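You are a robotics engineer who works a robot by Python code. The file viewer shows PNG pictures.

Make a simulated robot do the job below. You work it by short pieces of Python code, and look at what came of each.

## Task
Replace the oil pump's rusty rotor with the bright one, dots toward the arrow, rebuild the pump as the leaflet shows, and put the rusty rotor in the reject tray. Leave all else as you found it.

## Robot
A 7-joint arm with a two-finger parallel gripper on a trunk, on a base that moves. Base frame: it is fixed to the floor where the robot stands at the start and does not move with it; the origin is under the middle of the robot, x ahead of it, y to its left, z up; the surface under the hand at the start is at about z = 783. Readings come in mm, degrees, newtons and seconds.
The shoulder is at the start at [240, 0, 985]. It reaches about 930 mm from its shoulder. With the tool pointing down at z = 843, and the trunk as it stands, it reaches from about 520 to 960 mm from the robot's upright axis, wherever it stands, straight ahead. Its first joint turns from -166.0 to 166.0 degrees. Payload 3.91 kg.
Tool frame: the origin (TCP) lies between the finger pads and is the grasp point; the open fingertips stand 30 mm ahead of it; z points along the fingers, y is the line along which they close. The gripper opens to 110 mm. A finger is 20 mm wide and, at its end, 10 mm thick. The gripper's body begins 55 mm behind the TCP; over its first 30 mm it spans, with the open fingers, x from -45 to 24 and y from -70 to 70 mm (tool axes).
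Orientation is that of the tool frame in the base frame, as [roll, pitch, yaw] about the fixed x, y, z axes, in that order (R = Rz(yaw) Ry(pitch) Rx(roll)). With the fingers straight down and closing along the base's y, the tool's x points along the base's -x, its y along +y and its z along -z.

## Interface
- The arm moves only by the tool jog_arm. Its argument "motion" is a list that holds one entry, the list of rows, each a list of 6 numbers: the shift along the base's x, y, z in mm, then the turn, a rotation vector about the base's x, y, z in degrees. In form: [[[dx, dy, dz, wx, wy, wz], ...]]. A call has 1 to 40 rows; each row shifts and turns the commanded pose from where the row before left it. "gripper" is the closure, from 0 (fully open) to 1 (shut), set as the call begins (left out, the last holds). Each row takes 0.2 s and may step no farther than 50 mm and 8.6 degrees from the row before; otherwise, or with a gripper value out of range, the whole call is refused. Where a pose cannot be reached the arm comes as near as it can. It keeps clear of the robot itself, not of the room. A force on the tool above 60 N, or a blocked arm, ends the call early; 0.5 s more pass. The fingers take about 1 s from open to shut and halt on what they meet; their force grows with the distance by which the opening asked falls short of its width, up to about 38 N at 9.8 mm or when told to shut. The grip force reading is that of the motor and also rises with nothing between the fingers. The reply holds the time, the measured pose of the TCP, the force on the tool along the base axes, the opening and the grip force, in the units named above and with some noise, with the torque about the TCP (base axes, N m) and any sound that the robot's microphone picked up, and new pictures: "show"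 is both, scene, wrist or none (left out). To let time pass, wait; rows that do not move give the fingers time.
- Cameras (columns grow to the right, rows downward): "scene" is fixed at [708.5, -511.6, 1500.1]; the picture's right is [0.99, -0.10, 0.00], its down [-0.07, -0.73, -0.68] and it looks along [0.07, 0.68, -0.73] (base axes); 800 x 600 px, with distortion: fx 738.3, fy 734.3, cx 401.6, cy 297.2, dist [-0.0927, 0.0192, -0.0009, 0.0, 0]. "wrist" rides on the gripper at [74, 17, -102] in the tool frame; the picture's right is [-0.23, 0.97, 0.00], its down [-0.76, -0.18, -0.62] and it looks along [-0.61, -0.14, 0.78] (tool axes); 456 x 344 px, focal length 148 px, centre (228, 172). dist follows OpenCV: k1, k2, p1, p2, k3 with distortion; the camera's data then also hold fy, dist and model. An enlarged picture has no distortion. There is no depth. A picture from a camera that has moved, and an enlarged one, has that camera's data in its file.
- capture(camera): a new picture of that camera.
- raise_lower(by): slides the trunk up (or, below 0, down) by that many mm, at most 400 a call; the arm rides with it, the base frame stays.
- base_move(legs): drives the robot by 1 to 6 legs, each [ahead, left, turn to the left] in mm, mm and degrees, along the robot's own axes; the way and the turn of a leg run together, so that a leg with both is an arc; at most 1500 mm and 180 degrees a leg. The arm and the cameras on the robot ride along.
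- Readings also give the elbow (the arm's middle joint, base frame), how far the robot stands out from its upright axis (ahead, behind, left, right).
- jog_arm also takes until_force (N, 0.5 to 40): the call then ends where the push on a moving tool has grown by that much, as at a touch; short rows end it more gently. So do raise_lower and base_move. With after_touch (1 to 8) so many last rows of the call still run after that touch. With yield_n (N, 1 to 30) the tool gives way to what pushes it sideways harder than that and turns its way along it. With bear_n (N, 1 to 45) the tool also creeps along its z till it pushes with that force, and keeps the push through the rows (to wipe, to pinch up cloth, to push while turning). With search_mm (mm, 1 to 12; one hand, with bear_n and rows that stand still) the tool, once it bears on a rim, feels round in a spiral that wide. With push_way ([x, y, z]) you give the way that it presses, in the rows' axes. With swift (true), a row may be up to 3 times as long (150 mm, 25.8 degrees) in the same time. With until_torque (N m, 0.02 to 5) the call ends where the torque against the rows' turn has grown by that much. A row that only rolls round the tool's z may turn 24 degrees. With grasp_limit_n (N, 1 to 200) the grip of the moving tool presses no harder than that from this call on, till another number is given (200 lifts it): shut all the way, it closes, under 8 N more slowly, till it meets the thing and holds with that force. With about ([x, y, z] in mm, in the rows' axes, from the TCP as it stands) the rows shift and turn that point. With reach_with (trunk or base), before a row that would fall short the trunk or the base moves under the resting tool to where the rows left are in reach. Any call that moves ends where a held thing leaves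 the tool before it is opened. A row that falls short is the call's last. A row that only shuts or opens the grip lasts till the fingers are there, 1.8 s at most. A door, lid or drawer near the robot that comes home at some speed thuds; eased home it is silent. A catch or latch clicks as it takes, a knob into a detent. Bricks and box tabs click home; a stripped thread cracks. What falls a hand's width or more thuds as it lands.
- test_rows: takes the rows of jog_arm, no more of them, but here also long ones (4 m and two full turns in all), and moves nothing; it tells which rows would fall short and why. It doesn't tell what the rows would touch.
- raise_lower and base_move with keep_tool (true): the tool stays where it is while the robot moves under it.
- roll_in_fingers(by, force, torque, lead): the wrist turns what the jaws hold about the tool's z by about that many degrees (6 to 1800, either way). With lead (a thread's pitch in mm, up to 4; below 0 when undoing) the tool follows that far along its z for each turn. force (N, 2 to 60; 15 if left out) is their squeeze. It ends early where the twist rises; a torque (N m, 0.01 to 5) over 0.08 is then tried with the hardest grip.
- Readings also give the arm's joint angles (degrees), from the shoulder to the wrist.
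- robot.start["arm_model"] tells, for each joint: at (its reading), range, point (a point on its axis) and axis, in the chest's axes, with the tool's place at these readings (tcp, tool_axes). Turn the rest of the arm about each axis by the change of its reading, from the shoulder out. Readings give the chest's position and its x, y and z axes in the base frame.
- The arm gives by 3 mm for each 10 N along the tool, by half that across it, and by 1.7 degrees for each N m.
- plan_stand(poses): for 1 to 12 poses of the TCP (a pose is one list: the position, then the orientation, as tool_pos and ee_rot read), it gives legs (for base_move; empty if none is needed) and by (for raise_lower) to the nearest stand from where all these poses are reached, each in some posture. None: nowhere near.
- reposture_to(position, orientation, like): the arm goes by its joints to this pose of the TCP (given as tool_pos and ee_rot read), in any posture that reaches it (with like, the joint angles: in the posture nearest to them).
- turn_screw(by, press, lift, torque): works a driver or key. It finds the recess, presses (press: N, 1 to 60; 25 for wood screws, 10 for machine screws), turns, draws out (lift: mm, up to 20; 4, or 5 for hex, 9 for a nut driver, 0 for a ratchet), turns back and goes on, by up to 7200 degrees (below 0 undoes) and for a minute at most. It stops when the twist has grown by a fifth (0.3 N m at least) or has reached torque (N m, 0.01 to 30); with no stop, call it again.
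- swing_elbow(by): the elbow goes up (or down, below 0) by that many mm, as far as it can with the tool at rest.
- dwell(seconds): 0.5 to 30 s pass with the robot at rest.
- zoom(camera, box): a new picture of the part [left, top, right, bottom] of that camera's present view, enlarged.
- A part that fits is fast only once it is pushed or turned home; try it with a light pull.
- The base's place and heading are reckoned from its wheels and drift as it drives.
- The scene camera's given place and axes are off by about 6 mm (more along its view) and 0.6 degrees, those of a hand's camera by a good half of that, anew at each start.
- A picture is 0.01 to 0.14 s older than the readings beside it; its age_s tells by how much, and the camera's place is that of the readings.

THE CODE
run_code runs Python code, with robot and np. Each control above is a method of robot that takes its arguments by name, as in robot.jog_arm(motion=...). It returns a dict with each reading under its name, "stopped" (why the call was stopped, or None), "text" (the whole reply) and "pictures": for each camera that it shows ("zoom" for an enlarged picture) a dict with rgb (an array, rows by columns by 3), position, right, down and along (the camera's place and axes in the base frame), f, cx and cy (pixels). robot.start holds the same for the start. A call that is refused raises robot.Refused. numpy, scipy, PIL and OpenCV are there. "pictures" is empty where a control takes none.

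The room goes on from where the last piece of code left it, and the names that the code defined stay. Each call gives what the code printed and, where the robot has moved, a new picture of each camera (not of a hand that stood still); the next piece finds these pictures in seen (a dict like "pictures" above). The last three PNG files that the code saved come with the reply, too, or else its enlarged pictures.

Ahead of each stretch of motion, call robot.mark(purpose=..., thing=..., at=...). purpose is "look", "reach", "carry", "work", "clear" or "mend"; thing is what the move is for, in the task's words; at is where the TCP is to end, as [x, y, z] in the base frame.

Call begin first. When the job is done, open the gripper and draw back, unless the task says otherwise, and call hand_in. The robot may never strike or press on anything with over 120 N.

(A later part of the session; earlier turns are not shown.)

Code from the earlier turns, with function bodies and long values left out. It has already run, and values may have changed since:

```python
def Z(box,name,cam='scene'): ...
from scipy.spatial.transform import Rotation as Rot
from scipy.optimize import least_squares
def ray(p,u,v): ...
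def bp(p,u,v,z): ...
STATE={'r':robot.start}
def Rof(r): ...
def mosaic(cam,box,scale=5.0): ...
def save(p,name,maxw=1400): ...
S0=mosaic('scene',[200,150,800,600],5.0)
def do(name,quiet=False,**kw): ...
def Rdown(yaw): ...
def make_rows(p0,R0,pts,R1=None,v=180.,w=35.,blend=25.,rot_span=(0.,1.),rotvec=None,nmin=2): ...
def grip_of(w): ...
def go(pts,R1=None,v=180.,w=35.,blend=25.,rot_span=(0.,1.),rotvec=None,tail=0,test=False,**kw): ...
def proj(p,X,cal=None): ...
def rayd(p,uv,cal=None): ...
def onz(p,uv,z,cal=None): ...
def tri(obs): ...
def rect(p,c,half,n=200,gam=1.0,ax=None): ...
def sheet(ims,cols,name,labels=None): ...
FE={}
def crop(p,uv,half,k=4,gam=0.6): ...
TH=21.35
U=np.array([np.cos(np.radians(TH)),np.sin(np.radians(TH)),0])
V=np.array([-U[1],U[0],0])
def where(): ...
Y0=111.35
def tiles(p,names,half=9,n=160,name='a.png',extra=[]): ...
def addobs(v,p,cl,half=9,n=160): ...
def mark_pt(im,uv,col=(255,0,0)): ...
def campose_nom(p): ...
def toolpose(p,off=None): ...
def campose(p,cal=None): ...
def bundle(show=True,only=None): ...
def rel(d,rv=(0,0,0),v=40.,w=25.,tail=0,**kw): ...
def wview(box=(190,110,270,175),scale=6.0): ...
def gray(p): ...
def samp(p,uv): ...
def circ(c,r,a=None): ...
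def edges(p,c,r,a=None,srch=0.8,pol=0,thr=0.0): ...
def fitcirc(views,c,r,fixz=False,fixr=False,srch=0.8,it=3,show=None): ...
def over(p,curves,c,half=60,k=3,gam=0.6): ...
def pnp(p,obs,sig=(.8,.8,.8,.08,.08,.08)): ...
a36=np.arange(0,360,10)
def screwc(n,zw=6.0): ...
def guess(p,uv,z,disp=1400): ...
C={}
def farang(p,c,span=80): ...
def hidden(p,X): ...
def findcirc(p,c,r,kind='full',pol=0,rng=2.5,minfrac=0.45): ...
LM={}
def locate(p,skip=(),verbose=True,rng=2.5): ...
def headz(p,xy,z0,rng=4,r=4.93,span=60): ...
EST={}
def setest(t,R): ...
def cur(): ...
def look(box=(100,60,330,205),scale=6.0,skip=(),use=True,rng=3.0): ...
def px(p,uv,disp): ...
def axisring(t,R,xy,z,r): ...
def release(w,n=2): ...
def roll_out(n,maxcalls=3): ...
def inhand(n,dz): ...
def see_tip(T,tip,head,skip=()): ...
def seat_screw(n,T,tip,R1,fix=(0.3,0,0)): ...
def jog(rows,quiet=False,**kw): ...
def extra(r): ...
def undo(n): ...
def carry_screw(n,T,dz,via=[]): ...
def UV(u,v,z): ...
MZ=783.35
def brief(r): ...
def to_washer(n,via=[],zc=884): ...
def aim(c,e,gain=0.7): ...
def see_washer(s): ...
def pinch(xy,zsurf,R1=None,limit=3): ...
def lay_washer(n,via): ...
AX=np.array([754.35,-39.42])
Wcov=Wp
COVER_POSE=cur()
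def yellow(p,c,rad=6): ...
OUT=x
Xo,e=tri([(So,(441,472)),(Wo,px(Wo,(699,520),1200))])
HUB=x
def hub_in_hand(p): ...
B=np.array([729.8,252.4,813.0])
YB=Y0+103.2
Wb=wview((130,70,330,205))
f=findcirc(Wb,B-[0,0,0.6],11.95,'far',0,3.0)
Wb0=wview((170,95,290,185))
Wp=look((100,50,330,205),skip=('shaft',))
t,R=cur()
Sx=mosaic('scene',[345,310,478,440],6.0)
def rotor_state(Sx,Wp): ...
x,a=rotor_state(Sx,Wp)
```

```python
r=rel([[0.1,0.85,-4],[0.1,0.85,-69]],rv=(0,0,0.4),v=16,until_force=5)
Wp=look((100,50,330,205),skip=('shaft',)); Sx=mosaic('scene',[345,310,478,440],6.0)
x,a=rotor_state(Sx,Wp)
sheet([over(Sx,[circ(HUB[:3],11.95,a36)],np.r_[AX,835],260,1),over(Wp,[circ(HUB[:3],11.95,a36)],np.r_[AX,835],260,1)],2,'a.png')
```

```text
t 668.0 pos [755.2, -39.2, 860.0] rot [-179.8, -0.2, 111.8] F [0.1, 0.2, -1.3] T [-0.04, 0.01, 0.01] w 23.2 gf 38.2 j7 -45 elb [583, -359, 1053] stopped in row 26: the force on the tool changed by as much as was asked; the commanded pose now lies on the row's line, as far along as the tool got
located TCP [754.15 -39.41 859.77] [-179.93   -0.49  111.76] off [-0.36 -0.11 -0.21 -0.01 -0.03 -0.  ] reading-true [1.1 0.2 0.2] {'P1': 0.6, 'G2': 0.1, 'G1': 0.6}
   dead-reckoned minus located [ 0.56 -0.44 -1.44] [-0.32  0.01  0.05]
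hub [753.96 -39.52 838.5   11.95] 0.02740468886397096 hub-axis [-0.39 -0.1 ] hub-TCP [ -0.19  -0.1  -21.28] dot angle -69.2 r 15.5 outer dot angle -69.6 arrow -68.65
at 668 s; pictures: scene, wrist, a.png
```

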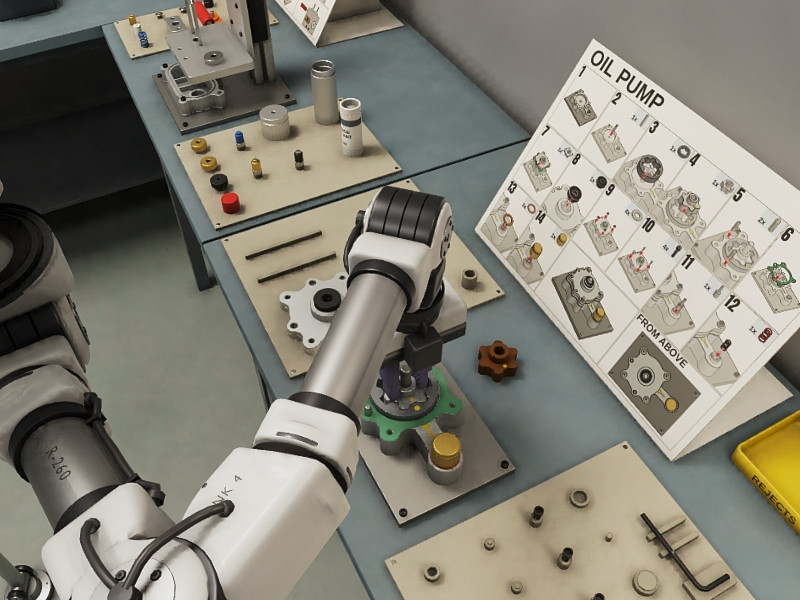

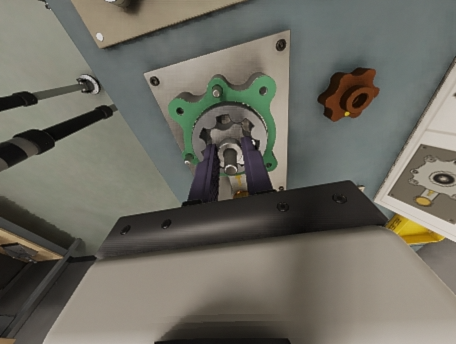

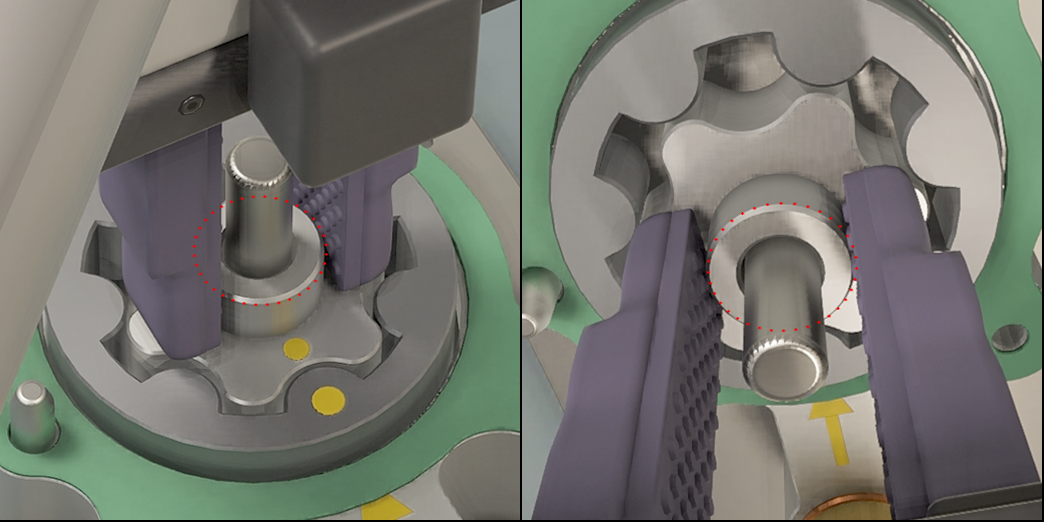

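```python
robot.mark(purpose='work',thing='bright rotor (press home)',at=[754.3,-39.4,858.0])
r=jog([[0.1,0,-1,0,0,0],[0.1,0,-1.2,0,0,0],[0]*6,[0]*6])
robot.mark(purpose='clear',thing='bright rotor in the pump',at=[754.3,-39.4,910.0])
jog([[0,0,0.8,0,0,0],[0]*6],gripper=grip_of(36),quiet=True); t,R=cur()
g=COVER_POSE[0]; print(g)
robot.mark(purpose='reach',thing='pump cover (by its boss)',at=[float(g[0]),float(g[1]),831.0])
jog([[0,0,3,0,0,0],[0,0,8,0,0,0],[0,0,14,0,0,0]],quiet=True); t,R=cur()
go([[t[0],t[1],915],[g[0],g[1],900],[g[0],g[1],858]],Rdown(Y0),v=140,blend=[15,25],gripper=grip_of(58),tail=1)
Wk=wview((100,50,330,205)); Sk=mosaic('scene',[265,260,398,365],6.0); Sr=mosaic('scene',[345,330,478,440],6.0)
save(Wk,'a.png',900); sheet([Sk['rgb'],Sr['rgb']],2,'b.png')
```

```text
t 668.9 pos [755.3, -39.1, 859.7] rot [-179.7, -0.1, 111.8] F [-0.5, 1.4, 2.2] T [-0.09, 0.02, -0.01] w 23.2 gf 37.9 j7 -45 elb [583, -359, 1053] mean force: [0.27, -0.2, 2.4]
[673.855 110.94  842.982]
t 673.8 pos [674.1, 110.0, 859.6] rot [-179.8, 0.2, 111.4] F [-0.2, 0.5, 0.1] T [-0.01, 0.03, -0.02] w 58.4 gf 0.1 j7 -15 elb [681, -247, 1087]
at 674 s; pictures: scene, wrist, a.png, b.png
```

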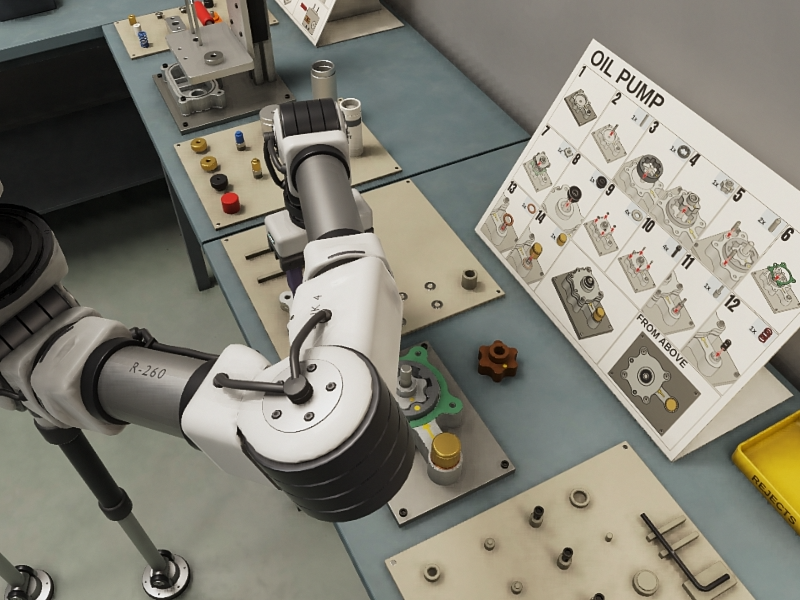

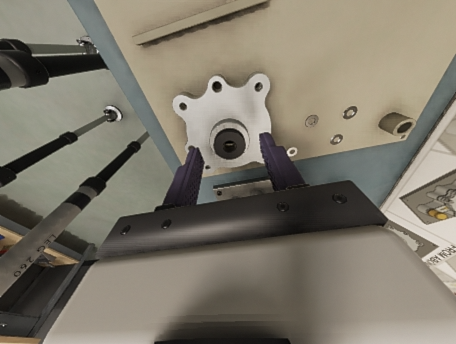

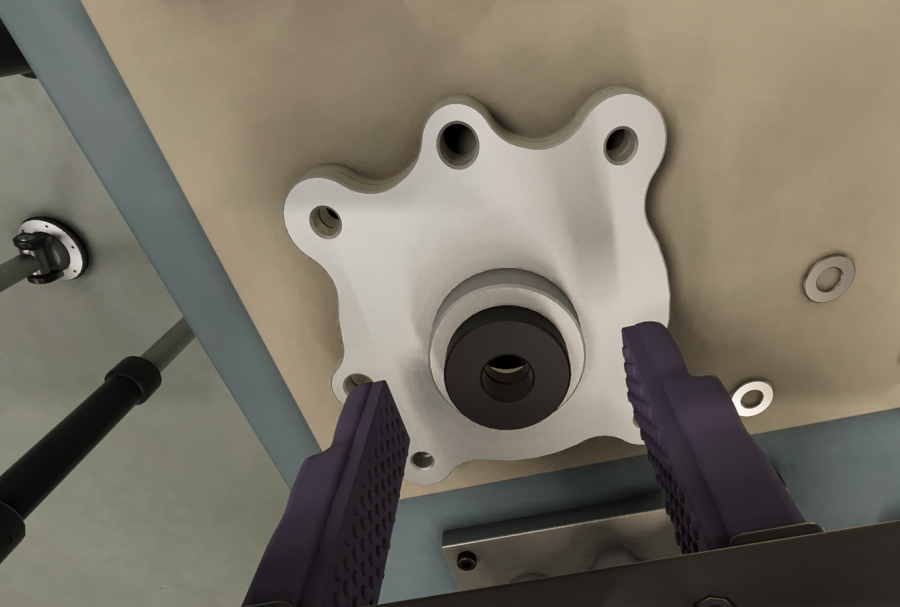

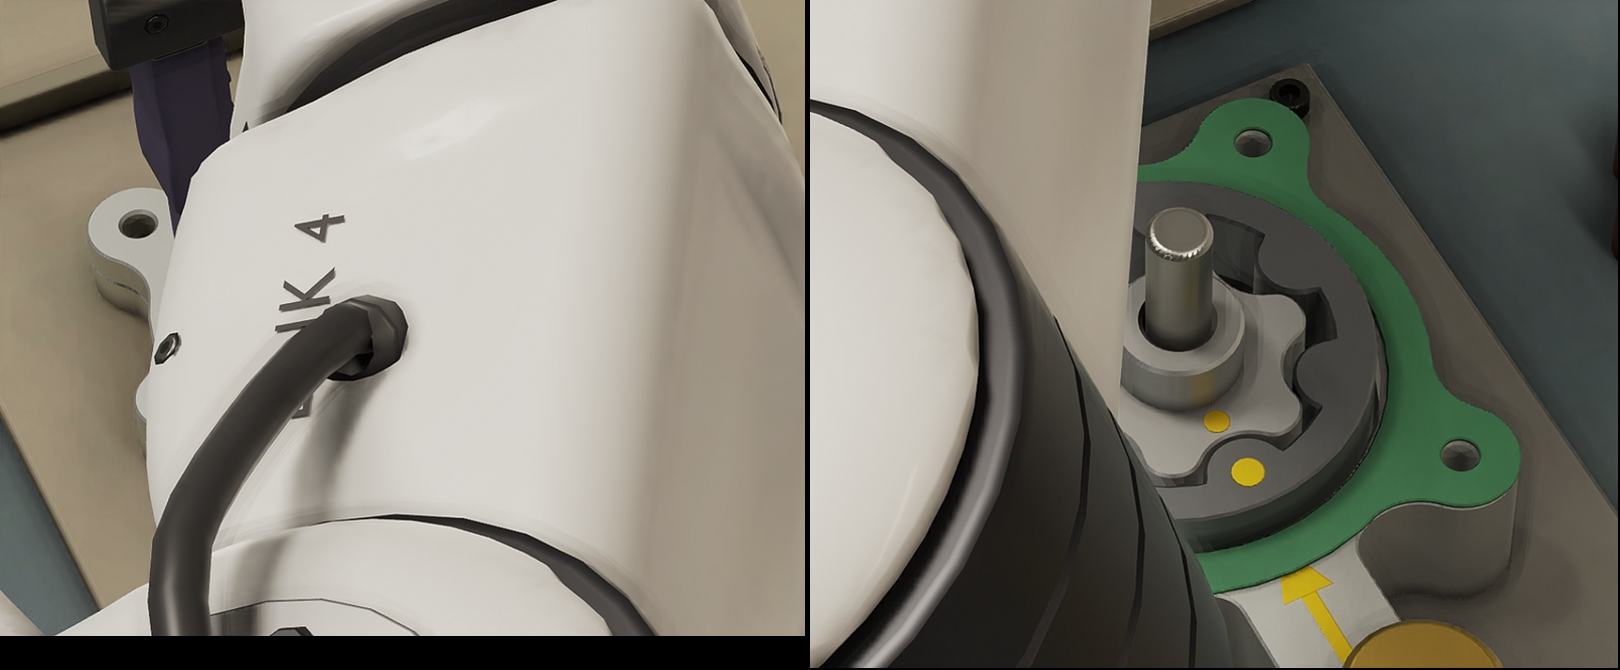

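```python
A0=np.r_[AX,834.6]
SX={n:FE[n][:2].copy() for n in('S1','S2','S3','S4')}
SX['S1']=np.array([703.1,-12.8]); SX['S2']=np.array([774.25,14.75]); SX['S3']=np.array([803.25,-59.95]); SX['S4']=np.array([732.15,-87.55])
CM={'D1':(C['D1'][0][:3]-A0,4.47,'full',1),'D2':(C['D2'][0][:3]-A0,4.47,'full',1),'seal':(np.array([0,0,856.2-834.6]),16.98,'far',1)}
def cover_pose(p,t0,R0,rng=2.5,verbose=True,more=[]):
    obs=[];nm=[]
    for q in [p]+more:
        for n,(c,r,kind,pol) in CM.items():
            f=findcirc(q,t0+R0@c,r,kind,pol,rng,0.4)
            if f is None or f[1]>0.1 or f[2]<0.7: continue
            obs.append((q,c,proj(q,f[0]))); nm.append(n)
    def res(x):
        R=Rot.from_rotvec(x[3:],degrees=True).as_matrix()@R0
        return np.r_[np.concatenate([(proj(q,t0+x[:3]+R@c)-uv)/0.6 for q,c,uv in obs]),x/np.array([3,3,2,.4,.4,3])]
    s=least_squares(res,np.zeros(6),loss='soft_l1',f_scale=2); t=t0+s.x[:3]; R=Rot.from_rotvec(s.x[3:],degrees=True).as_matrix()@R0
    if verbose: print('cover at',t.round(2),'rot',Rot.from_matrix(R).as_rotvec(degrees=True).round(2),list(zip(nm,np.abs(s.fun[:-6].reshape(-1,2)*0.6).max(1).round(1).tolist())))
    return t,R
t0=np.r_[COVER_POSE[0][:2],798.15]
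for n in('S1','S2'):
    x,med,k=fitcirc([(Wk,None,1)],t0+np.r_[SX[n],834.0]-A0,3.4,fixz=True,srch=1.5,it=4); print(n,x,med,k)
ims=[rect(Wk,t0+np.r_[SX[n],834.6]-A0,7,200,0.7) for n in('S1','S2','S4')]+[rect(Wk,t0+CM['D1'][0],7,200,0.7)]
sheet(ims,4,'a.png')
```

```text
S1 [623.346 137.518 797.55    3.637] 0.03110900127271954 35
S2 [694.439 163.357 797.55    3.926] 0.06345570622176377 64
at 674 s; pictures: a.png
```

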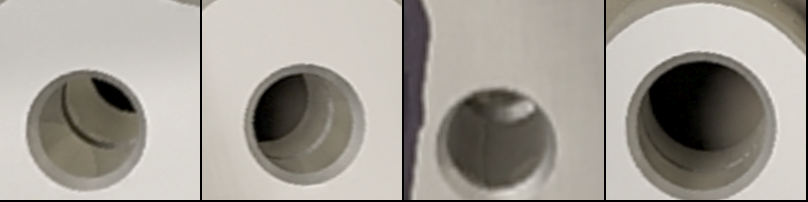

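```python
for n,r0,c0 in(('S1',4.15,(-1.0,-2.2)),('S2',4.15,(0.3,-1.7))):
    x,med,k=fitcirc([(Wk,None,1)],t0+np.r_[SX[n],834.6]-A0+np.r_[c0,0],r0,fixz=True,srch=0.3,it=4); print(n,x,med,k)
x,med,k=fitcirc([(Wk,None,1)],t0+CM['D1'][0]+[-0.2,-1.9,0.65],5.15,fixz=True,srch=0.3,it=4); print('D1',x,med,k)
for n in SX: CM[n]=(np.r_[SX[n],834.6]-A0,4.2,'full',1)
for n in('D1','D2'): CM[n]=(np.r_[C[n][0][:2],834.6]-A0,5.2,'full',1)
tc,Rc_=cover_pose(Wk,t0+[-0.3,-1.9,0],np.eye(3),rng=1.6)
t,R=toolpose(Wk); print('cover - TCP',(tc-t).round(2),'camera-derived TCP',t,EST['t'])
q=dict(Wcov); q['off']=np.zeros(6); t2,R2=toolpose(q); tc2,Rc2=cover_pose(q,t2+[0,0,-45.3],np.eye(3),rng=1.6); print('earlier, in the hand',(tc2-t2).round(2))
```

```text
S1 [621.644 135.404 798.15    4.218] 0.02007680479923213 64
S2 [693.941 163.385 798.15    4.238] 0.018619551695491232 72
D1 [654.473 157.956 798.201   5.244] 0.01993625931546772 72
cover at [673.51 109.56 800.88] rot [ 0.03 -0.08 -0.04] [('D1', 0.5), ('seal', 0.5), ('S1', 0.1), ('S2', 0.4), ('S4', 0.0)]
cover - TCP [ -0.12  -0.73 -57.66] camera-derived TCP [673.629 110.287 858.544] [673.855 110.94  858.   ]
cover at [672.88 111.18 799.66] rot [-0.2   0.02  0.05] [('D1', 0.3), ('D2', 0.2), ('seal', 0.6), ('S1', 0.3), ('S2', 0.3)]
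earlier, in the hand [  0.    -0.3  -45.66]
at 674 s; pictures: none, as the robot has not moved
```

```python
r=rel([[-0.1,-0.55,-8],[-0.1,-0.55,-25.0]],v=35)
r=jog(np.zeros((3,6)),gripper=1.0)
q=wview((100,50,330,205)); t2,R2=toolpose(q); tc2,Rc2=cover_pose(q,t2+[0,0,-32.6],np.eye(3),rng=1.6)
INH=(R2.T@(tc2-t2),R2.T@Rc2); print('in hand',INH[0])
robot.mark(purpose='carry',thing='pump cover (onto the dowels)',at=[754.35,-39.4,867.3])
t,R=cur(); setest([t[0],t[1],798.15+INH[0][2]],R); t,R=cur()
Rg=INH[1].T; g=A0-Rg@INH[0]; print(g,Rot.from_matrix(Rg).as_euler('xyz',degrees=True))
r=go([[t[0],t[1],930],[g[0],g[1],932],[g[0],g[1],919.5]],Rg,v=95,blend=[30,8],tail=2)
Wp=wview((100,30,330,205)); Sx=mosaic('scene',[335,300,478,440],6.0)
save(Wp,'a.png',900); save(Sx,'b.png')
```

```text
t 675.3 pos [673.3, 109.8, 832.2] rot [-179.8, 0.2, 111.4] F [0.0, 0.5, -0.2] T [0.02, -0.04, -0.01] w 58.4 gf 0.1 j7 -14 elb [687, -250, 1075] 
t 676.4 pos [673.1, 109.8, 832.1] rot [-179.8, 0.2, 111.4] F [-0.8, -0.1, 3.1] T [-0.02, 0.23, 0.04] w 43.4 gf 38.5 j7 -14 elb [687, -250, 1075] mean force: [-0.01, 0.02, 0.25]
cover at [673.84 110.07 799.59] rot [0.06 0.08 0.02] [('D1', 0.4), ('seal', 0.5), ('S1', 0.4), ('S2', 0.3)]
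in hand [ 0.128 -0.053 33.043]
[754.441 -39.42  867.644] [-179.944    0.164  111.334]
t 680.6 pos [754.9, -40.6, 921.3] rot [-179.8, 0.2, 111.4] F [0.8, 0.2, -2.4] T [-0.01, -0.04, -0.03] w 43.4 gf 38.1 j7 -45 elb [582, -353, 1073] mean force: [-0.09, 0.01, -2.94]
at 681 s; pictures: scene, wrist, a.png, b.png
```

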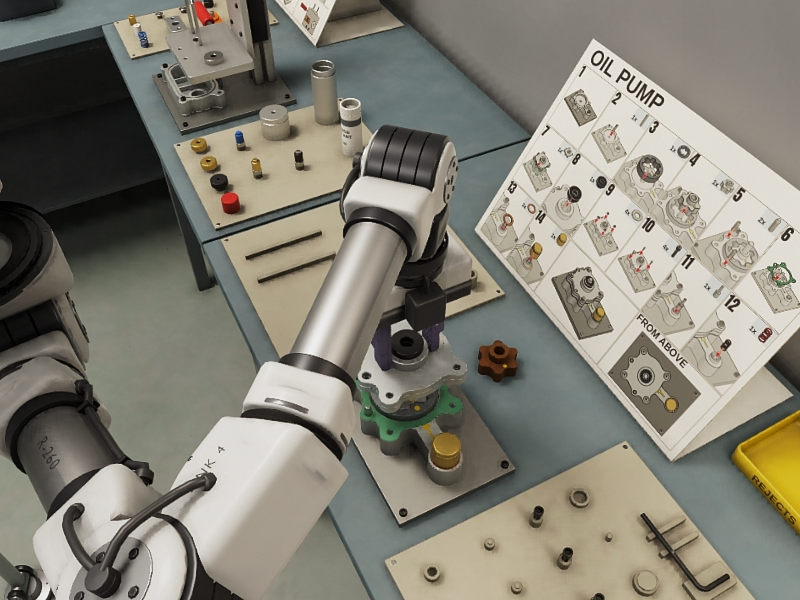

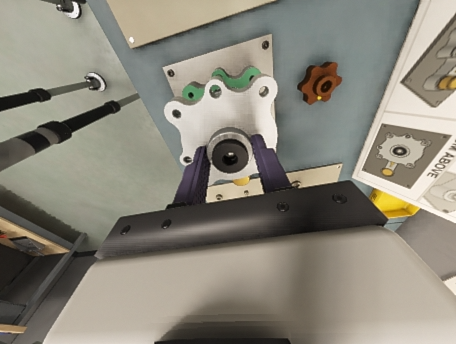

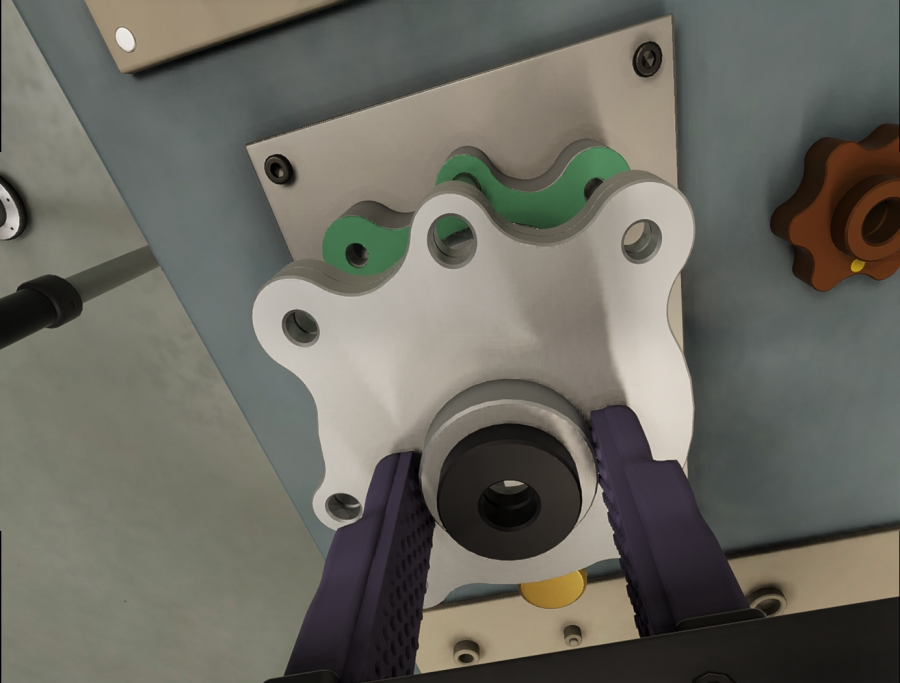

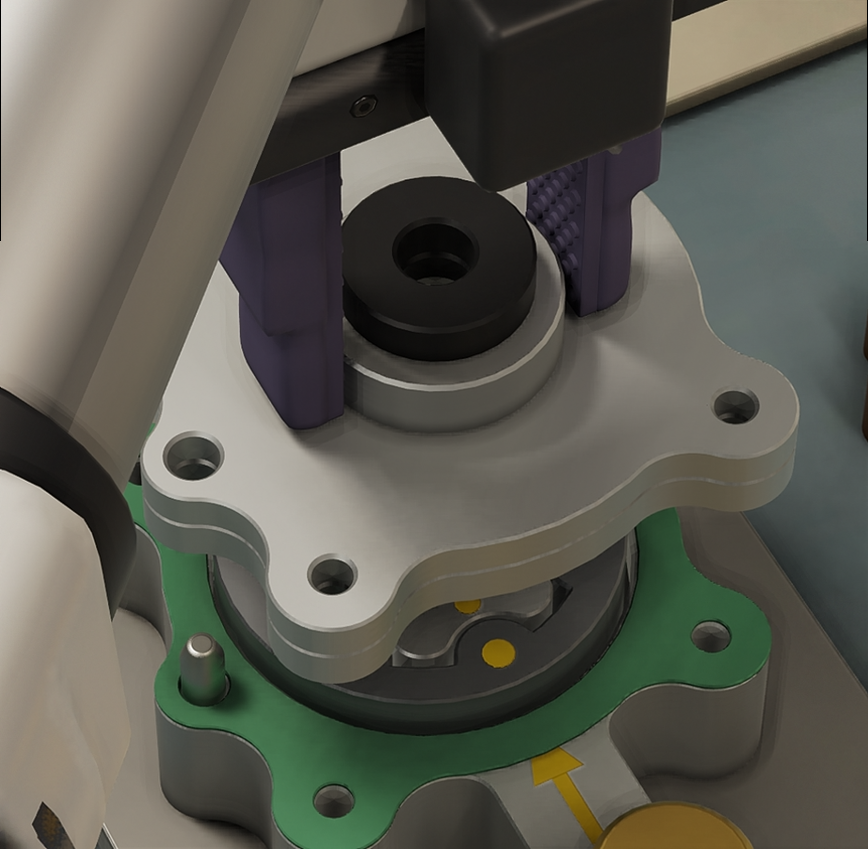

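```python
t,R=locate(Wp,skip=('shaft','G2')); setest(t,R)
tc,Rc_=cover_pose(Wp,t+R@INH[0],R@INH[1],rng=1.5)
tc,Rc_=cover_pose(Wp,t+R@INH[0],R@INH[1],rng=1.5,more=[Sx]); print('offset',(tc-A0).round(2))
sheet([over(Sx,[circ(tc+Rc_@CM[n][0],CM[n][1],a36) for n in CM],tc,330,1)],1,'a.png')
```

```text
located TCP [755.08 -40.06 920.83] [-179.86    0.03  111.37] off [ 0.36  1.07 -0.88  0.02  0.01 -0.  ] reading-true [-0.2 -0.5  0.5] {'P1': 0.6, 'P2': 0.5, 'LA': 0.6, 'G1': 0.3}
cover at [754.91 -40.   887.84] rot [0.12 0.13 0.03] [('D1', 0.5), ('seal', 0.4), ('S1', 0.4), ('S2', 0.2)]
cover at [754.89 -39.96 888.4 ] rot [-0.45 -0.08  0.02] [('D1', 0.5), ('seal', 0.9), ('S1', 0.5), ('S2', 0.1), ('D2', 0.4), ('seal', 0.2), ('S3', 0.5), ('S4', 0.2)]
offset [ 0.54 -0.54 53.8 ]
at 681 s; pictures: a.png
```

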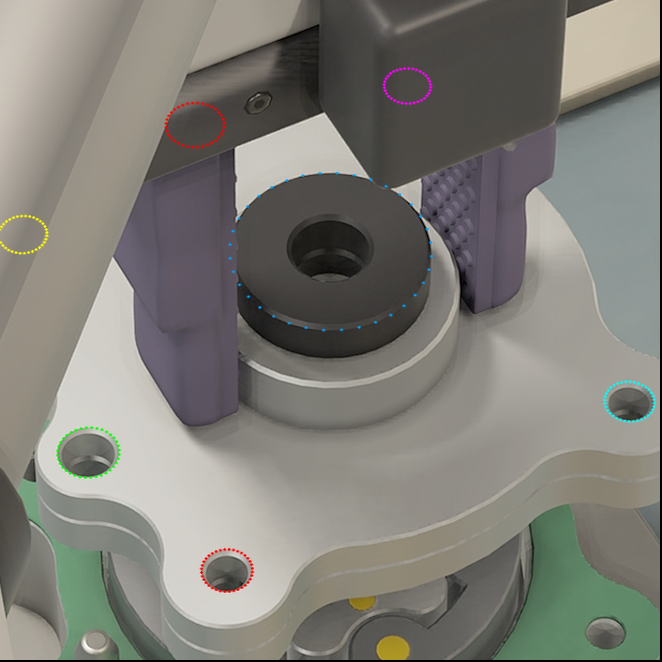

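```python
r=rel([[-0.45,0.4,-5],[-0.45,0.4,-57]],v=14,until_force=6)
Wp=wview((100,30,330,205)); Sx=mosaic('scene',[335,320,478,450],6.0)
t,R=locate(Wp,skip=('shaft','G2','G1')); setest(t,R)
tc,Rc_=cover_pose(Wp,t+R@INH[0],R@INH[1],rng=1.5,more=[Sx]); print('offset',(tc-A0).round(2))
save(Sx,'a.png')
```

```text
t 686.1 pos [755.1, -39.1, 869.3] rot [-179.8, 0.2, 111.4] F [-0.8, -0.1, -3.6] T [-0.04, -0.01, -0.04] w 43.4 gf 37.6 j7 -44 elb [586, -357, 1050] stopped in row 25: the force on the tool changed by as much as was asked; the commanded pose now lies on the row's line, as far along as the tool got
located TCP [754.88 -39.71 867.05] [-179.97    0.11  111.41] off [-0.15  0.12 -0.28 -0.01 -0.04 -0.01] reading-true [0.2 0.6 2.2] {'P1': 0.8, 'P2': 0.1, 'LA': 0.6}
cover at [754.74 -39.63 834.61] rot [-0.48 -0.04  0.01] [('D1', 0.6), ('seal', 0.8), ('S1', 0.4), ('S2', 0.1), ('D2', 0.7), ('seal', 0.1), ('S3', 0.4), ('S4', 0.3)]
offset [ 0.39 -0.21  0.01]
at 686 s; pictures: scene, wrist, a.png
```

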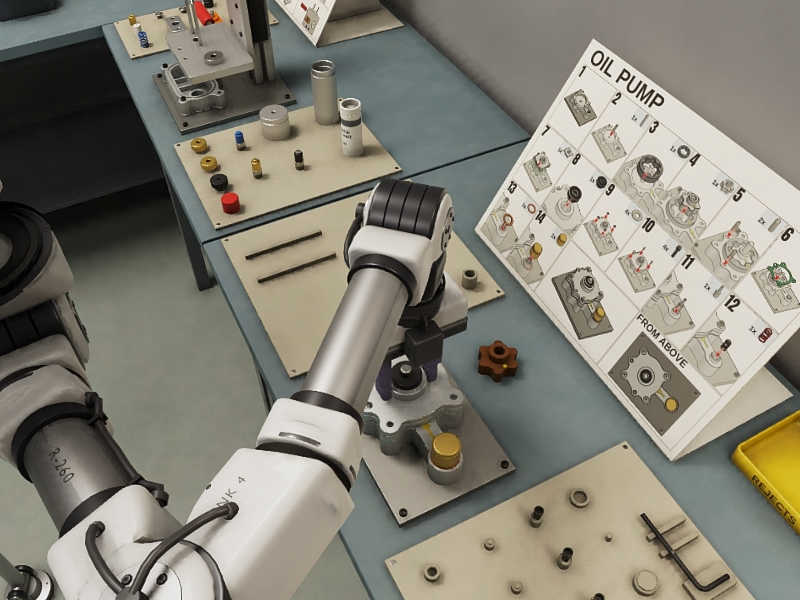

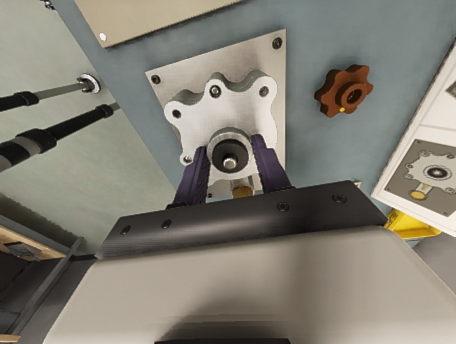

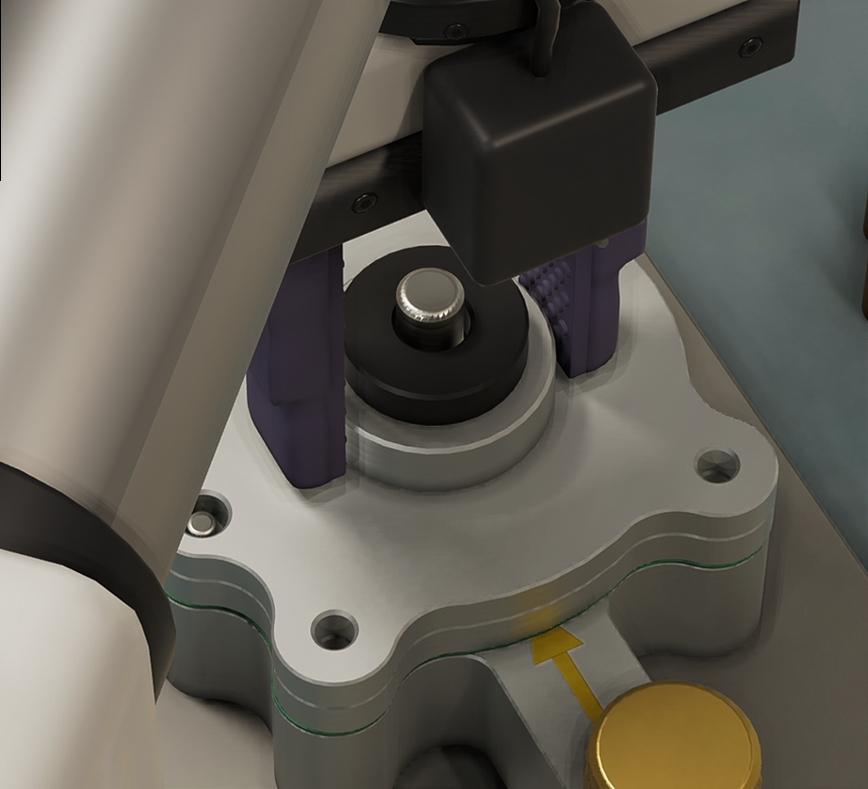

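```python
Sw=mosaic('scene',[365,255,498,355],6.0)
WM=[]
for u,v in((746,-190),(765,-152),(800,-187),(802,-151)):
    f=findcirc(Sw,UV(u,v,MZ+1.1),7.5,'far',0,6.0); print(f,f[0]@U,f[0]@V); WM.append(f[0])
im0=over(Sw,[circ(c,7.5,a36) for c in WM],UV(780,-170,MZ),220,1)
robot.mark(purpose='work',thing='pump cover (press home)',at=[754.4,-39.4,865.0])
r=jog([[-0.2,0.1,-1.2,0,0,0],[-0.15,0.1,-1.4,0,0,0],[0,0,-1.2,0,0,0],[0]*6,[0]*6])
robot.mark(purpose='clear',thing='pump cover in place',at=[754.4,-39.4,905.0])
jog([[0,0,1.5,0,0,0],[0,0,1.0,0,0,0]],gripper=grip_of(54),quiet=True)
for k in('G1','G2'): LM.pop(k)
c=WM[0]
robot.mark(purpose='reach',thing='washer',at=[float(c[0]),float(c[1]),814.0])
jog([[0,0,4,0,0,0],[0,0,12,0,0,0],[0,0,18,0,0,0]],quiet=True); t,R=cur()
go([[t[0],t[1],910],[c[0],c[1],895],[c[0],c[1],821]],Rdown(Y0),v=140,blend=[8,35],gripper=grip_of(19.5),tail=1)
def washer_rel(c,z=MZ+1.1):
    """washer's offset from the TCP, with the hand's height taken from dead reckoning"""
    p=wview((170,95,290,185)); t,R=toolpose(p); p['off']=np.r_[EST['t']-t,0,0,0]
    f=findcirc(p,np.r_[c[:2],z],7.5,'far',0,3.0); d=f[0]-EST['t']; print('washer - TCP',d.round(2),f[1:],'cam z',t[2].round(1),'read z',STATE['r']['tool_pos'][2]); return p,f[0]
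Wp,c1=washer_rel(c)
sheet([im0,over(Wp,[circ(c1,7.5,a36)],c1,74,3)],2,'a.png')
```

```text
(array([766.552,  91.008, 784.45 ]), 0.2136475482734288, 0.6829268292682927, 0.5915451049804688) 747.0788510986796 -194.31160590511521
(array([769.316, 142.878, 784.45 ]), 0.18430342050564352, 0.7073170731707317, 0.32893887162208557) 768.5380124802111 -147.00767805488624
(array([810.189, 123.07 , 784.45 ]), 0.12742641347788908, 0.5609756097560976, 0.46738889813423157) 799.3943935769141 -180.3361514099451
(array([807.935, 148.082, 784.45 ]), 0.10180891826044025, 0.6585365853658537, 0.4167158901691437) 806.4010039076783 -156.22066350801717
t 687.2 pos [755.0, -39.1, 869.3] rot [-179.8, 0.2, 111.4] F [-0.5, 0.7, 4.4] T [-0.05, 0.05, 0.01] w 43.4 gf 37.7 j7 -44 elb [586, -357, 1050] mean force: [-0.51, -0.15, 5.35]
t 691.6 pos [766.0, 91.4, 823.8] rot [-179.8, 0.4, 111.4] F [0.0, -0.9, -0.8] T [-0.02, -0.02, 0.01] w 19.7 gf 0.0 j7 -29 elb [689, -258, 1054] 
washer - TCP [ -3.15   1.31 -36.55] (0.06591894322499936, 0.4878048780487805, 0.2907848656177521) cam z 823.5 read z 823.8
at 692 s; pictures: scene, wrist, a.png
```

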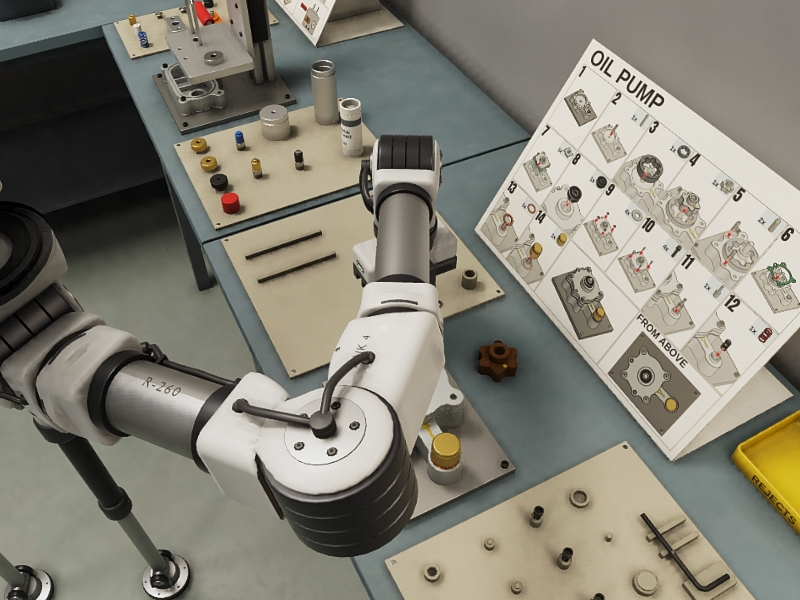

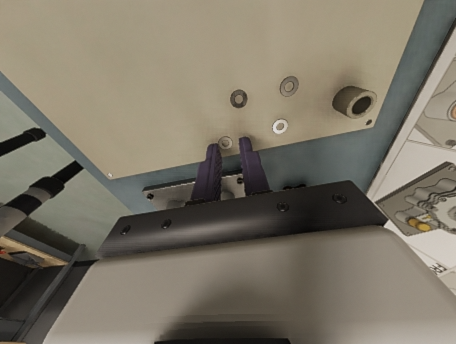

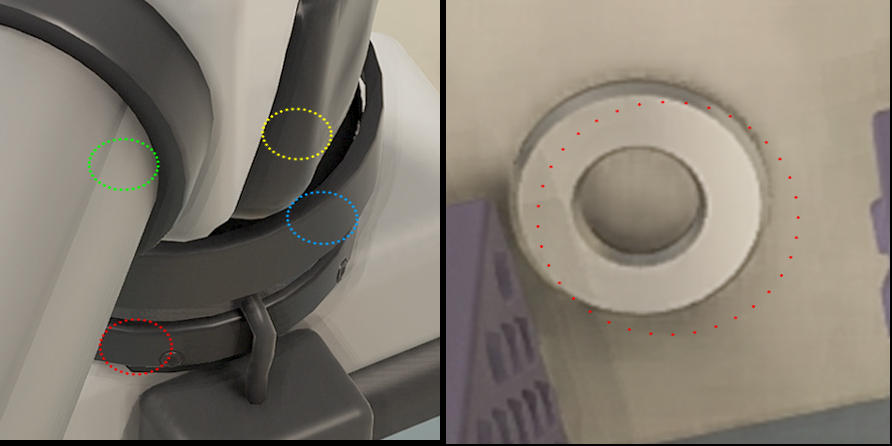

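```python
Wp=look((100,70,385,205),skip=('shaft',))
def wpx(p,uv): return np.array([(uv[0]-228)/147.9*p['f']+p['cx'],(uv[1]-172)/147.9*p['f']+p['cy']])
WM=[]
for uv in((225.5,143.5),(238.5,99),(280.5,126.5),(289,86.5)):
    c=onz(Wp,wpx(Wp,uv),MZ+1.3); f=findcirc(Wp,c,7.45,'far',0,1.8); print(f,f[0]@U,f[0]@V); WM.append(f[0])
sheet([over(Wp,[circ(c,7.45,a36),circ(c+[0,0,0.2],3.65,a36)],c,74,2) for c in WM],4,'a.png')
print(WM[0]-EST['t'])
```

```text
located TCP [767.22  92.06 822.15] [-179.78    0.2   111.33] off [-1.94  0.59 -1.37 -0.    0.04  0.03] reading-true [-1.2 -0.7  1.6] {'P1': 0.6, 'P2': 0.6, 'LA': 0.1}
   dead-reckoned minus located [-0.67 -1.05 -1.15] [ 0.26 -0.13  0.02]
(array([762.094,  93.977, 784.65 ]), 0.05576184236151693, 1.0, 0.9652724862098694) 744.007733430421 -189.92316395005324
(array([768.311, 136.921, 784.65 ]), 0.025084291438488115, 0.6097560975609756, 0.695425808429718) 765.4330353888865 -152.19017677413478
(array([811.957, 118.904, 784.65 ]), 0.07511152287052525, 1.0, 0.8193621039390564) 799.524606119616 -184.86030106548336
(array([807.251, 152.363, 784.65 ]), 0.0464043901799549, 1.0, 0.7080017924308777) 807.3219281522381 -151.9843533551237
[ -5.126   1.918 -37.504]
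at 692 s; pictures: a.png
```

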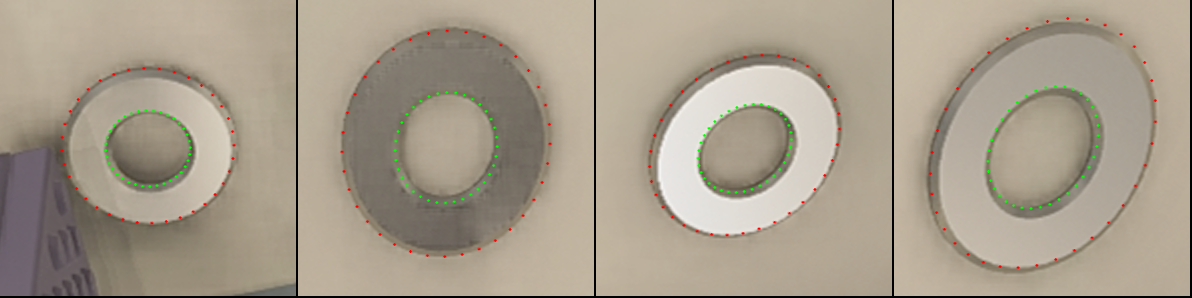

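```python
def pinch(xy,zsurf,limit=3.5,press=1.1):
    r=go([[xy[0],xy[1],zsurf+34.5],[xy[0],xy[1],zsurf+27.5]],v=10,blend=1.5,until_force=3)
    jog([[0,0,-press,0,0,0],[0]*6,[0]*6])
    r=jog([[0]*6]*3,gripper=1.0,grasp_limit_n=limit)
    return r
def washer_inhand():
    p=wview((190,110,266,167)); t,R=toolpose(p); c=t+R@np.array([-1.0,0,29.0])
    f=findcirc(p,c,3.65,list(farang(p,c,80)+180),0,3.5,0.3)
    h=R.T@(f[0]-t); print('washer in hand',h.round(2),f[1:])
    return over(p,[circ(f[0],3.65,a36),circ(f[0]-[0,0,0.2],7.45,a36)],t-[0,0,30],74,3),h
r=pinch(WM[0],MZ)
im,h=washer_inhand(); sheet([im],1,'a.png')
```

```text
t 693.8 pos [762.0, 92.6, 816.3] rot [-179.8, 0.4, 111.4] F [-0.3, 1.0, -1.1] T [0.0, -0.01, 0.0] w 19.7 gf 0.0 j7 -28 elb [690, -258, 1051] stopped in row 8: the force on the tool changed by as much as was asked; the commanded pose now lies on the row's line, as far along as the tool got
t 694.4 pos [762.0, 92.6, 816.3] rot [-179.9, 0.3, 111.5] F [0.0, -0.4, 1.9] T [0.02, -0.03, 0.0] w 19.7 gf 0.1 j7 -28 elb [690, -258, 1051] mean force: [-0.32, -0.26, 2.69]
t 696.0 pos [761.5, 92.9, 816.2] rot [-179.9, 0.2, 111.4] F [0.8, -0.6, 2.8] T [0.01, 0.02, -0.03] w 13.7 gf 4.3 j7 -28 elb [689, -260, 1049] mean force: [-0.06, -0.07, 3.06]
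washer in hand [ 0.57  0.02 29.  ] (0.04361087801652008, 1.0, 0.997459888458252)
at 696 s; pictures: scene, wrist, a.png
```

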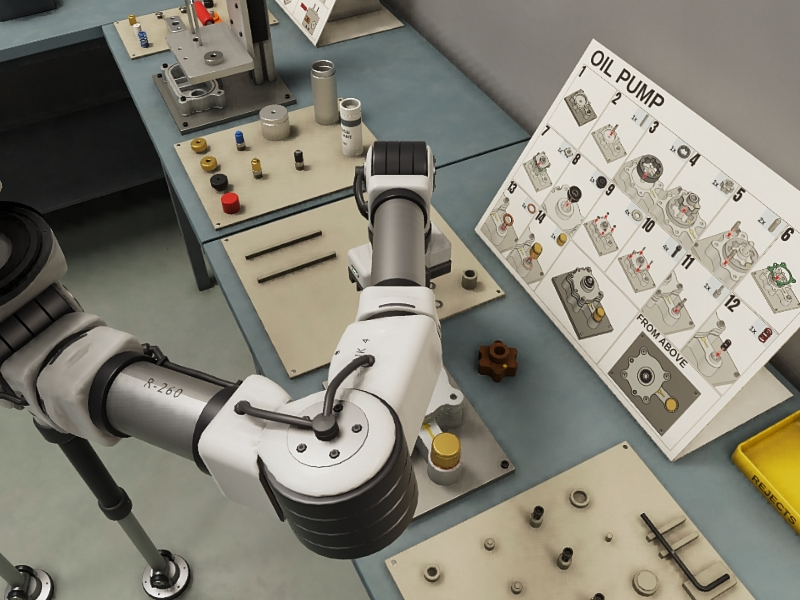

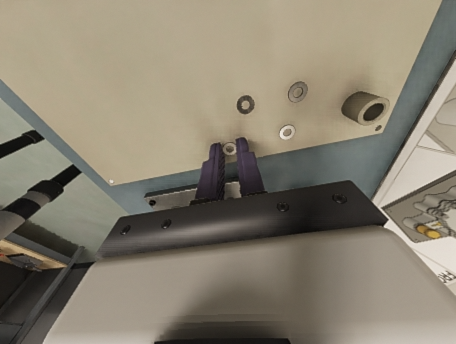

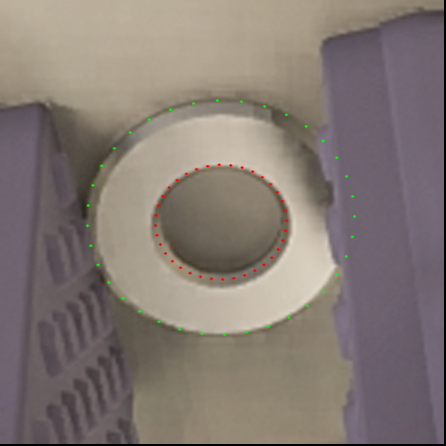

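```python
def cover_LM():
    for n in('D1','D2'): LM[n]=(np.r_[C[n][0][:2],834.6],5.2,'full',1)
cover_LM()
def washer_inhand(p=None):
    p=p or wview((190,110,266,167)); t,R=toolpose(p); c=t+R@np.array([-0.5,0,29.3])
    f=findcirc(p,c,3.65,list(farang(p,c,80)+180),0,3.0,0.3); g=findcirc(p,f[0]-[0,0,0.2],7.45,list(farang(p,c,45)),0,1.0,0.3)
    h=R.T@(f[0]-t); print('washer in hand',h.round(2),f[1:],'by outer rim',None if g is None else (R.T@(g[0]-t)).round(2))
    return over(p,[circ(f[0],3.65,a36),circ(f[0]-[0,0,0.2],7.45,a36)],t-[0,0,30],74,3),h
def carry_washer(n,h,via=[],zc=876):
    t,R=cur(); setest([t[0],t[1],MZ+30.4],R); g=np.r_[SX[n],0]-Rdown(Y0)@np.r_[h[:2],0]
    robot.mark(purpose='carry',thing='washer (onto its screw hole)',at=[float(g[0]),float(g[1]),865.5])
    r=go([[t[0],t[1],zc]]+via+[[g[0],g[1],zc+1],[g[0],g[1],869.5]],Rdown(Y0),v=110,blend=[30]+[15]*len(via)+[4],tail=1)
    if r['stopped']: return None,None,r
    p=look((100,40,330,205),skip=('shaft',)); im,h=washer_inhand(p); t,R=cur()
    d=(t+R@h)[:2]-SX[n]; print('washer - hole',d.round(2)); return im,d,r
im,d,r=carry_washer('S2',np.array([0.35,0,29.3])); sheet([im],1,'a.png')
```

```text
t 697.9 pos [772.8, 12.9, 871.6] rot [179.9, 0.1, 110.9] F [0.9, 0.0, 0.0] T [0.01, -0.01, 0.01] w 13.8 gf 4.5 j7 -39 elb [629, -317, 1064] 
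located TCP [773.41  13.53 870.19] [179.89   0.02 110.89] off [-0.66 -0.95 -0.32 -0.05 -0.04  0.03] reading-true [-0.6 -0.6  1.4] {'P1': 1.2, 'P2': 0.4, 'LA': 0.1, 'D1': 1.1}
   dead-reckoned minus located [ 0.97  0.89 -0.69] [-0.02  0.11  0.46]
washer in hand [ 0.36 -0.16 29.3 ] (0.05068909842215685, 1.0, 0.9926857352256775) by outer rim [ 0.22 -0.01 29.5 ]
washer - hole [-1.06 -0.93]
at 698 s; pictures: scene, wrist, a.png
```

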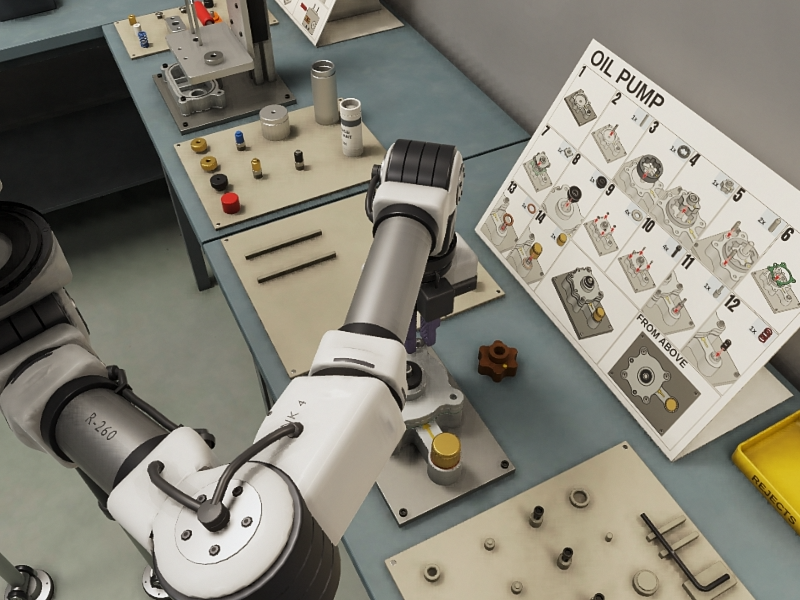

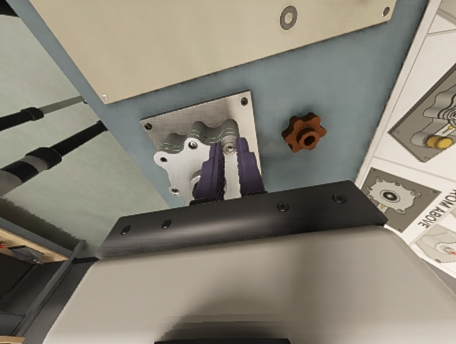

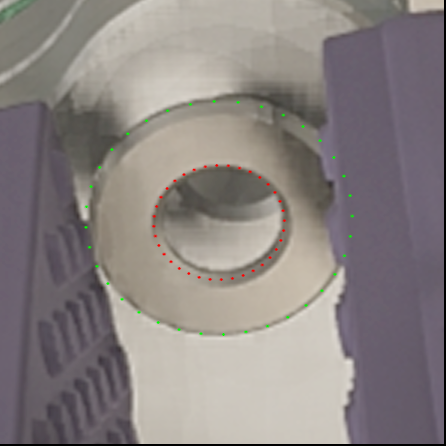

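```python
def set_washer(n,d,gain=0.8):
    e=-gain*np.r_[d,0]
    r=rel([e+[0,0,-2],e+[0,0,-8]],v=8,until_force=2.5)
    p=look((100,40,330,205),skip=('shaft',)); im,h=washer_inhand(p); t,R=cur()
    d=(t+R@h)[:2]-SX[n]; print('washer - hole',d.round(2))
    return over(p,[circ(np.r_[SX[n],836.1],3.65,a36),circ(np.r_[SX[n],835.9],7.45,a36)],np.r_[SX[n],835],74,3),d
im,d=set_washer('S2',d); sheet([im],1,'a.png')
```

```text
t 699.5 pos [776.6, 15.5, 866.6] rot [179.8, 0.1, 110.9] F [-0.6, 0.0, 0.6] T [0.02, 0.08, 0.01] w 13.8 gf 5.0 j7 -39 elb [633, -318, 1066] stopped in row 6: the force on the tool changed by as much as was asked; the commanded pose now lies on the row's line, as far along as the tool got
located TCP [775.21  14.62 865.66] [179.9    0.02 110.88] off [-0.77 -0.43 -1.07 -0.04 -0.07  0.03] reading-true [1.4 0.9 0.9] {'P1': 1.1, 'P2': 0.3, 'LA': 0.2, 'D1': 1.5}
   dead-reckoned minus located [-0.96 -0.35 -0.77] [-0.04 -0.12  0.02]
washer in hand [ 0.37  0.04 29.3 ] (0.04577383645473443, 1.0, 1.0380196571350098) by outer rim [ 0.22 -0.04 29.5 ]
washer - hole [0.92 0.24]
at 700 s; pictures: scene, wrist, a.png
```

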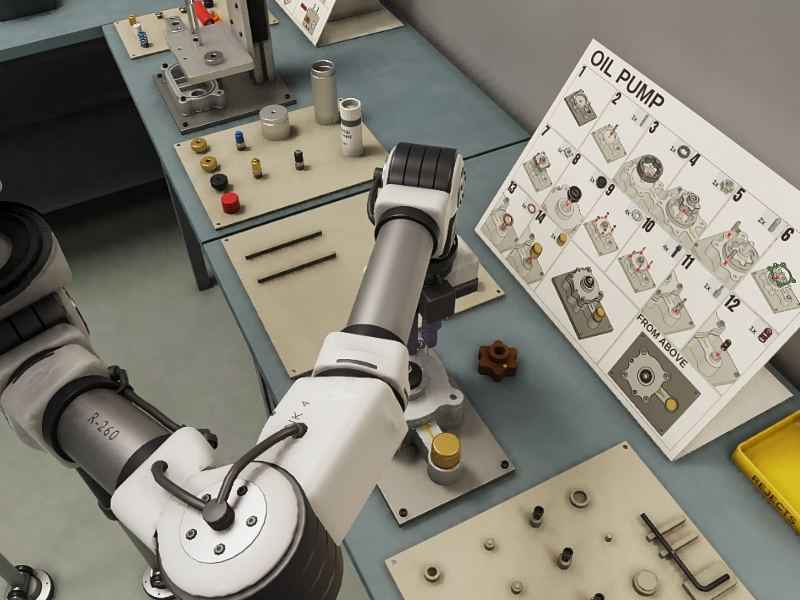

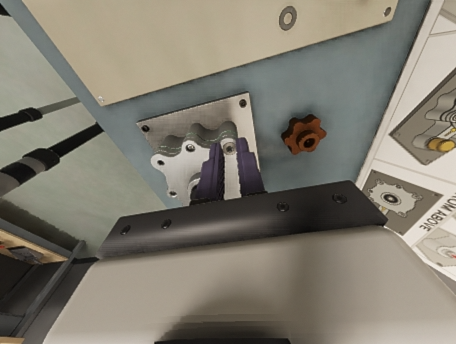

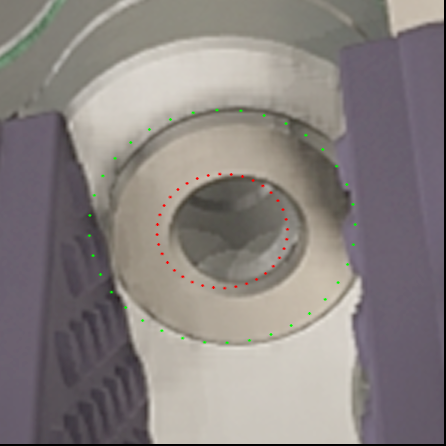

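```python
def trim_washer(n,d,gain=0.8):
    e=-gain*np.r_[d,0]; jog([np.r_[e,0,0,0],[0]*6,[0]*6],quiet=True)
    p=look((100,40,330,205),skip=('shaft',)); im,h=washer_inhand(p); t,R=cur()
    d=(t+R@h)[:2]-SX[n]; print('washer - hole',d.round(2))
    return over(p,[circ(np.r_[SX[n],836.1],3.65,a36),circ(np.r_[SX[n],835.9],7.45,a36)],np.r_[SX[n],835],74,3),d
im,d=trim_washer('S2',d); sheet([im],1,'a.png')
```

```text
located TCP [774.07  14.83 865.87] [179.87   0.06 110.91] off [-1.   -0.06 -1.63 -0.03 -0.03  0.03] reading-true [0.4 0.4 1.7] {'P1': 1.1, 'P2': 0.2, 'LA': 0.2, 'D1': 1.0}
   dead-reckoned minus located [ 0.41 -0.4  -0.2 ] [ 0.03  0.04 -0.03]
washer in hand [ 0.38  0.01 29.3 ] (0.05238324211856327, 1.0, 1.0541431903839111) by outer rim [ 0.22 -0.03 29.5 ]
washer - hole [-0.23  0.42]
at 700 s; pictures: scene, wrist, a.png
```

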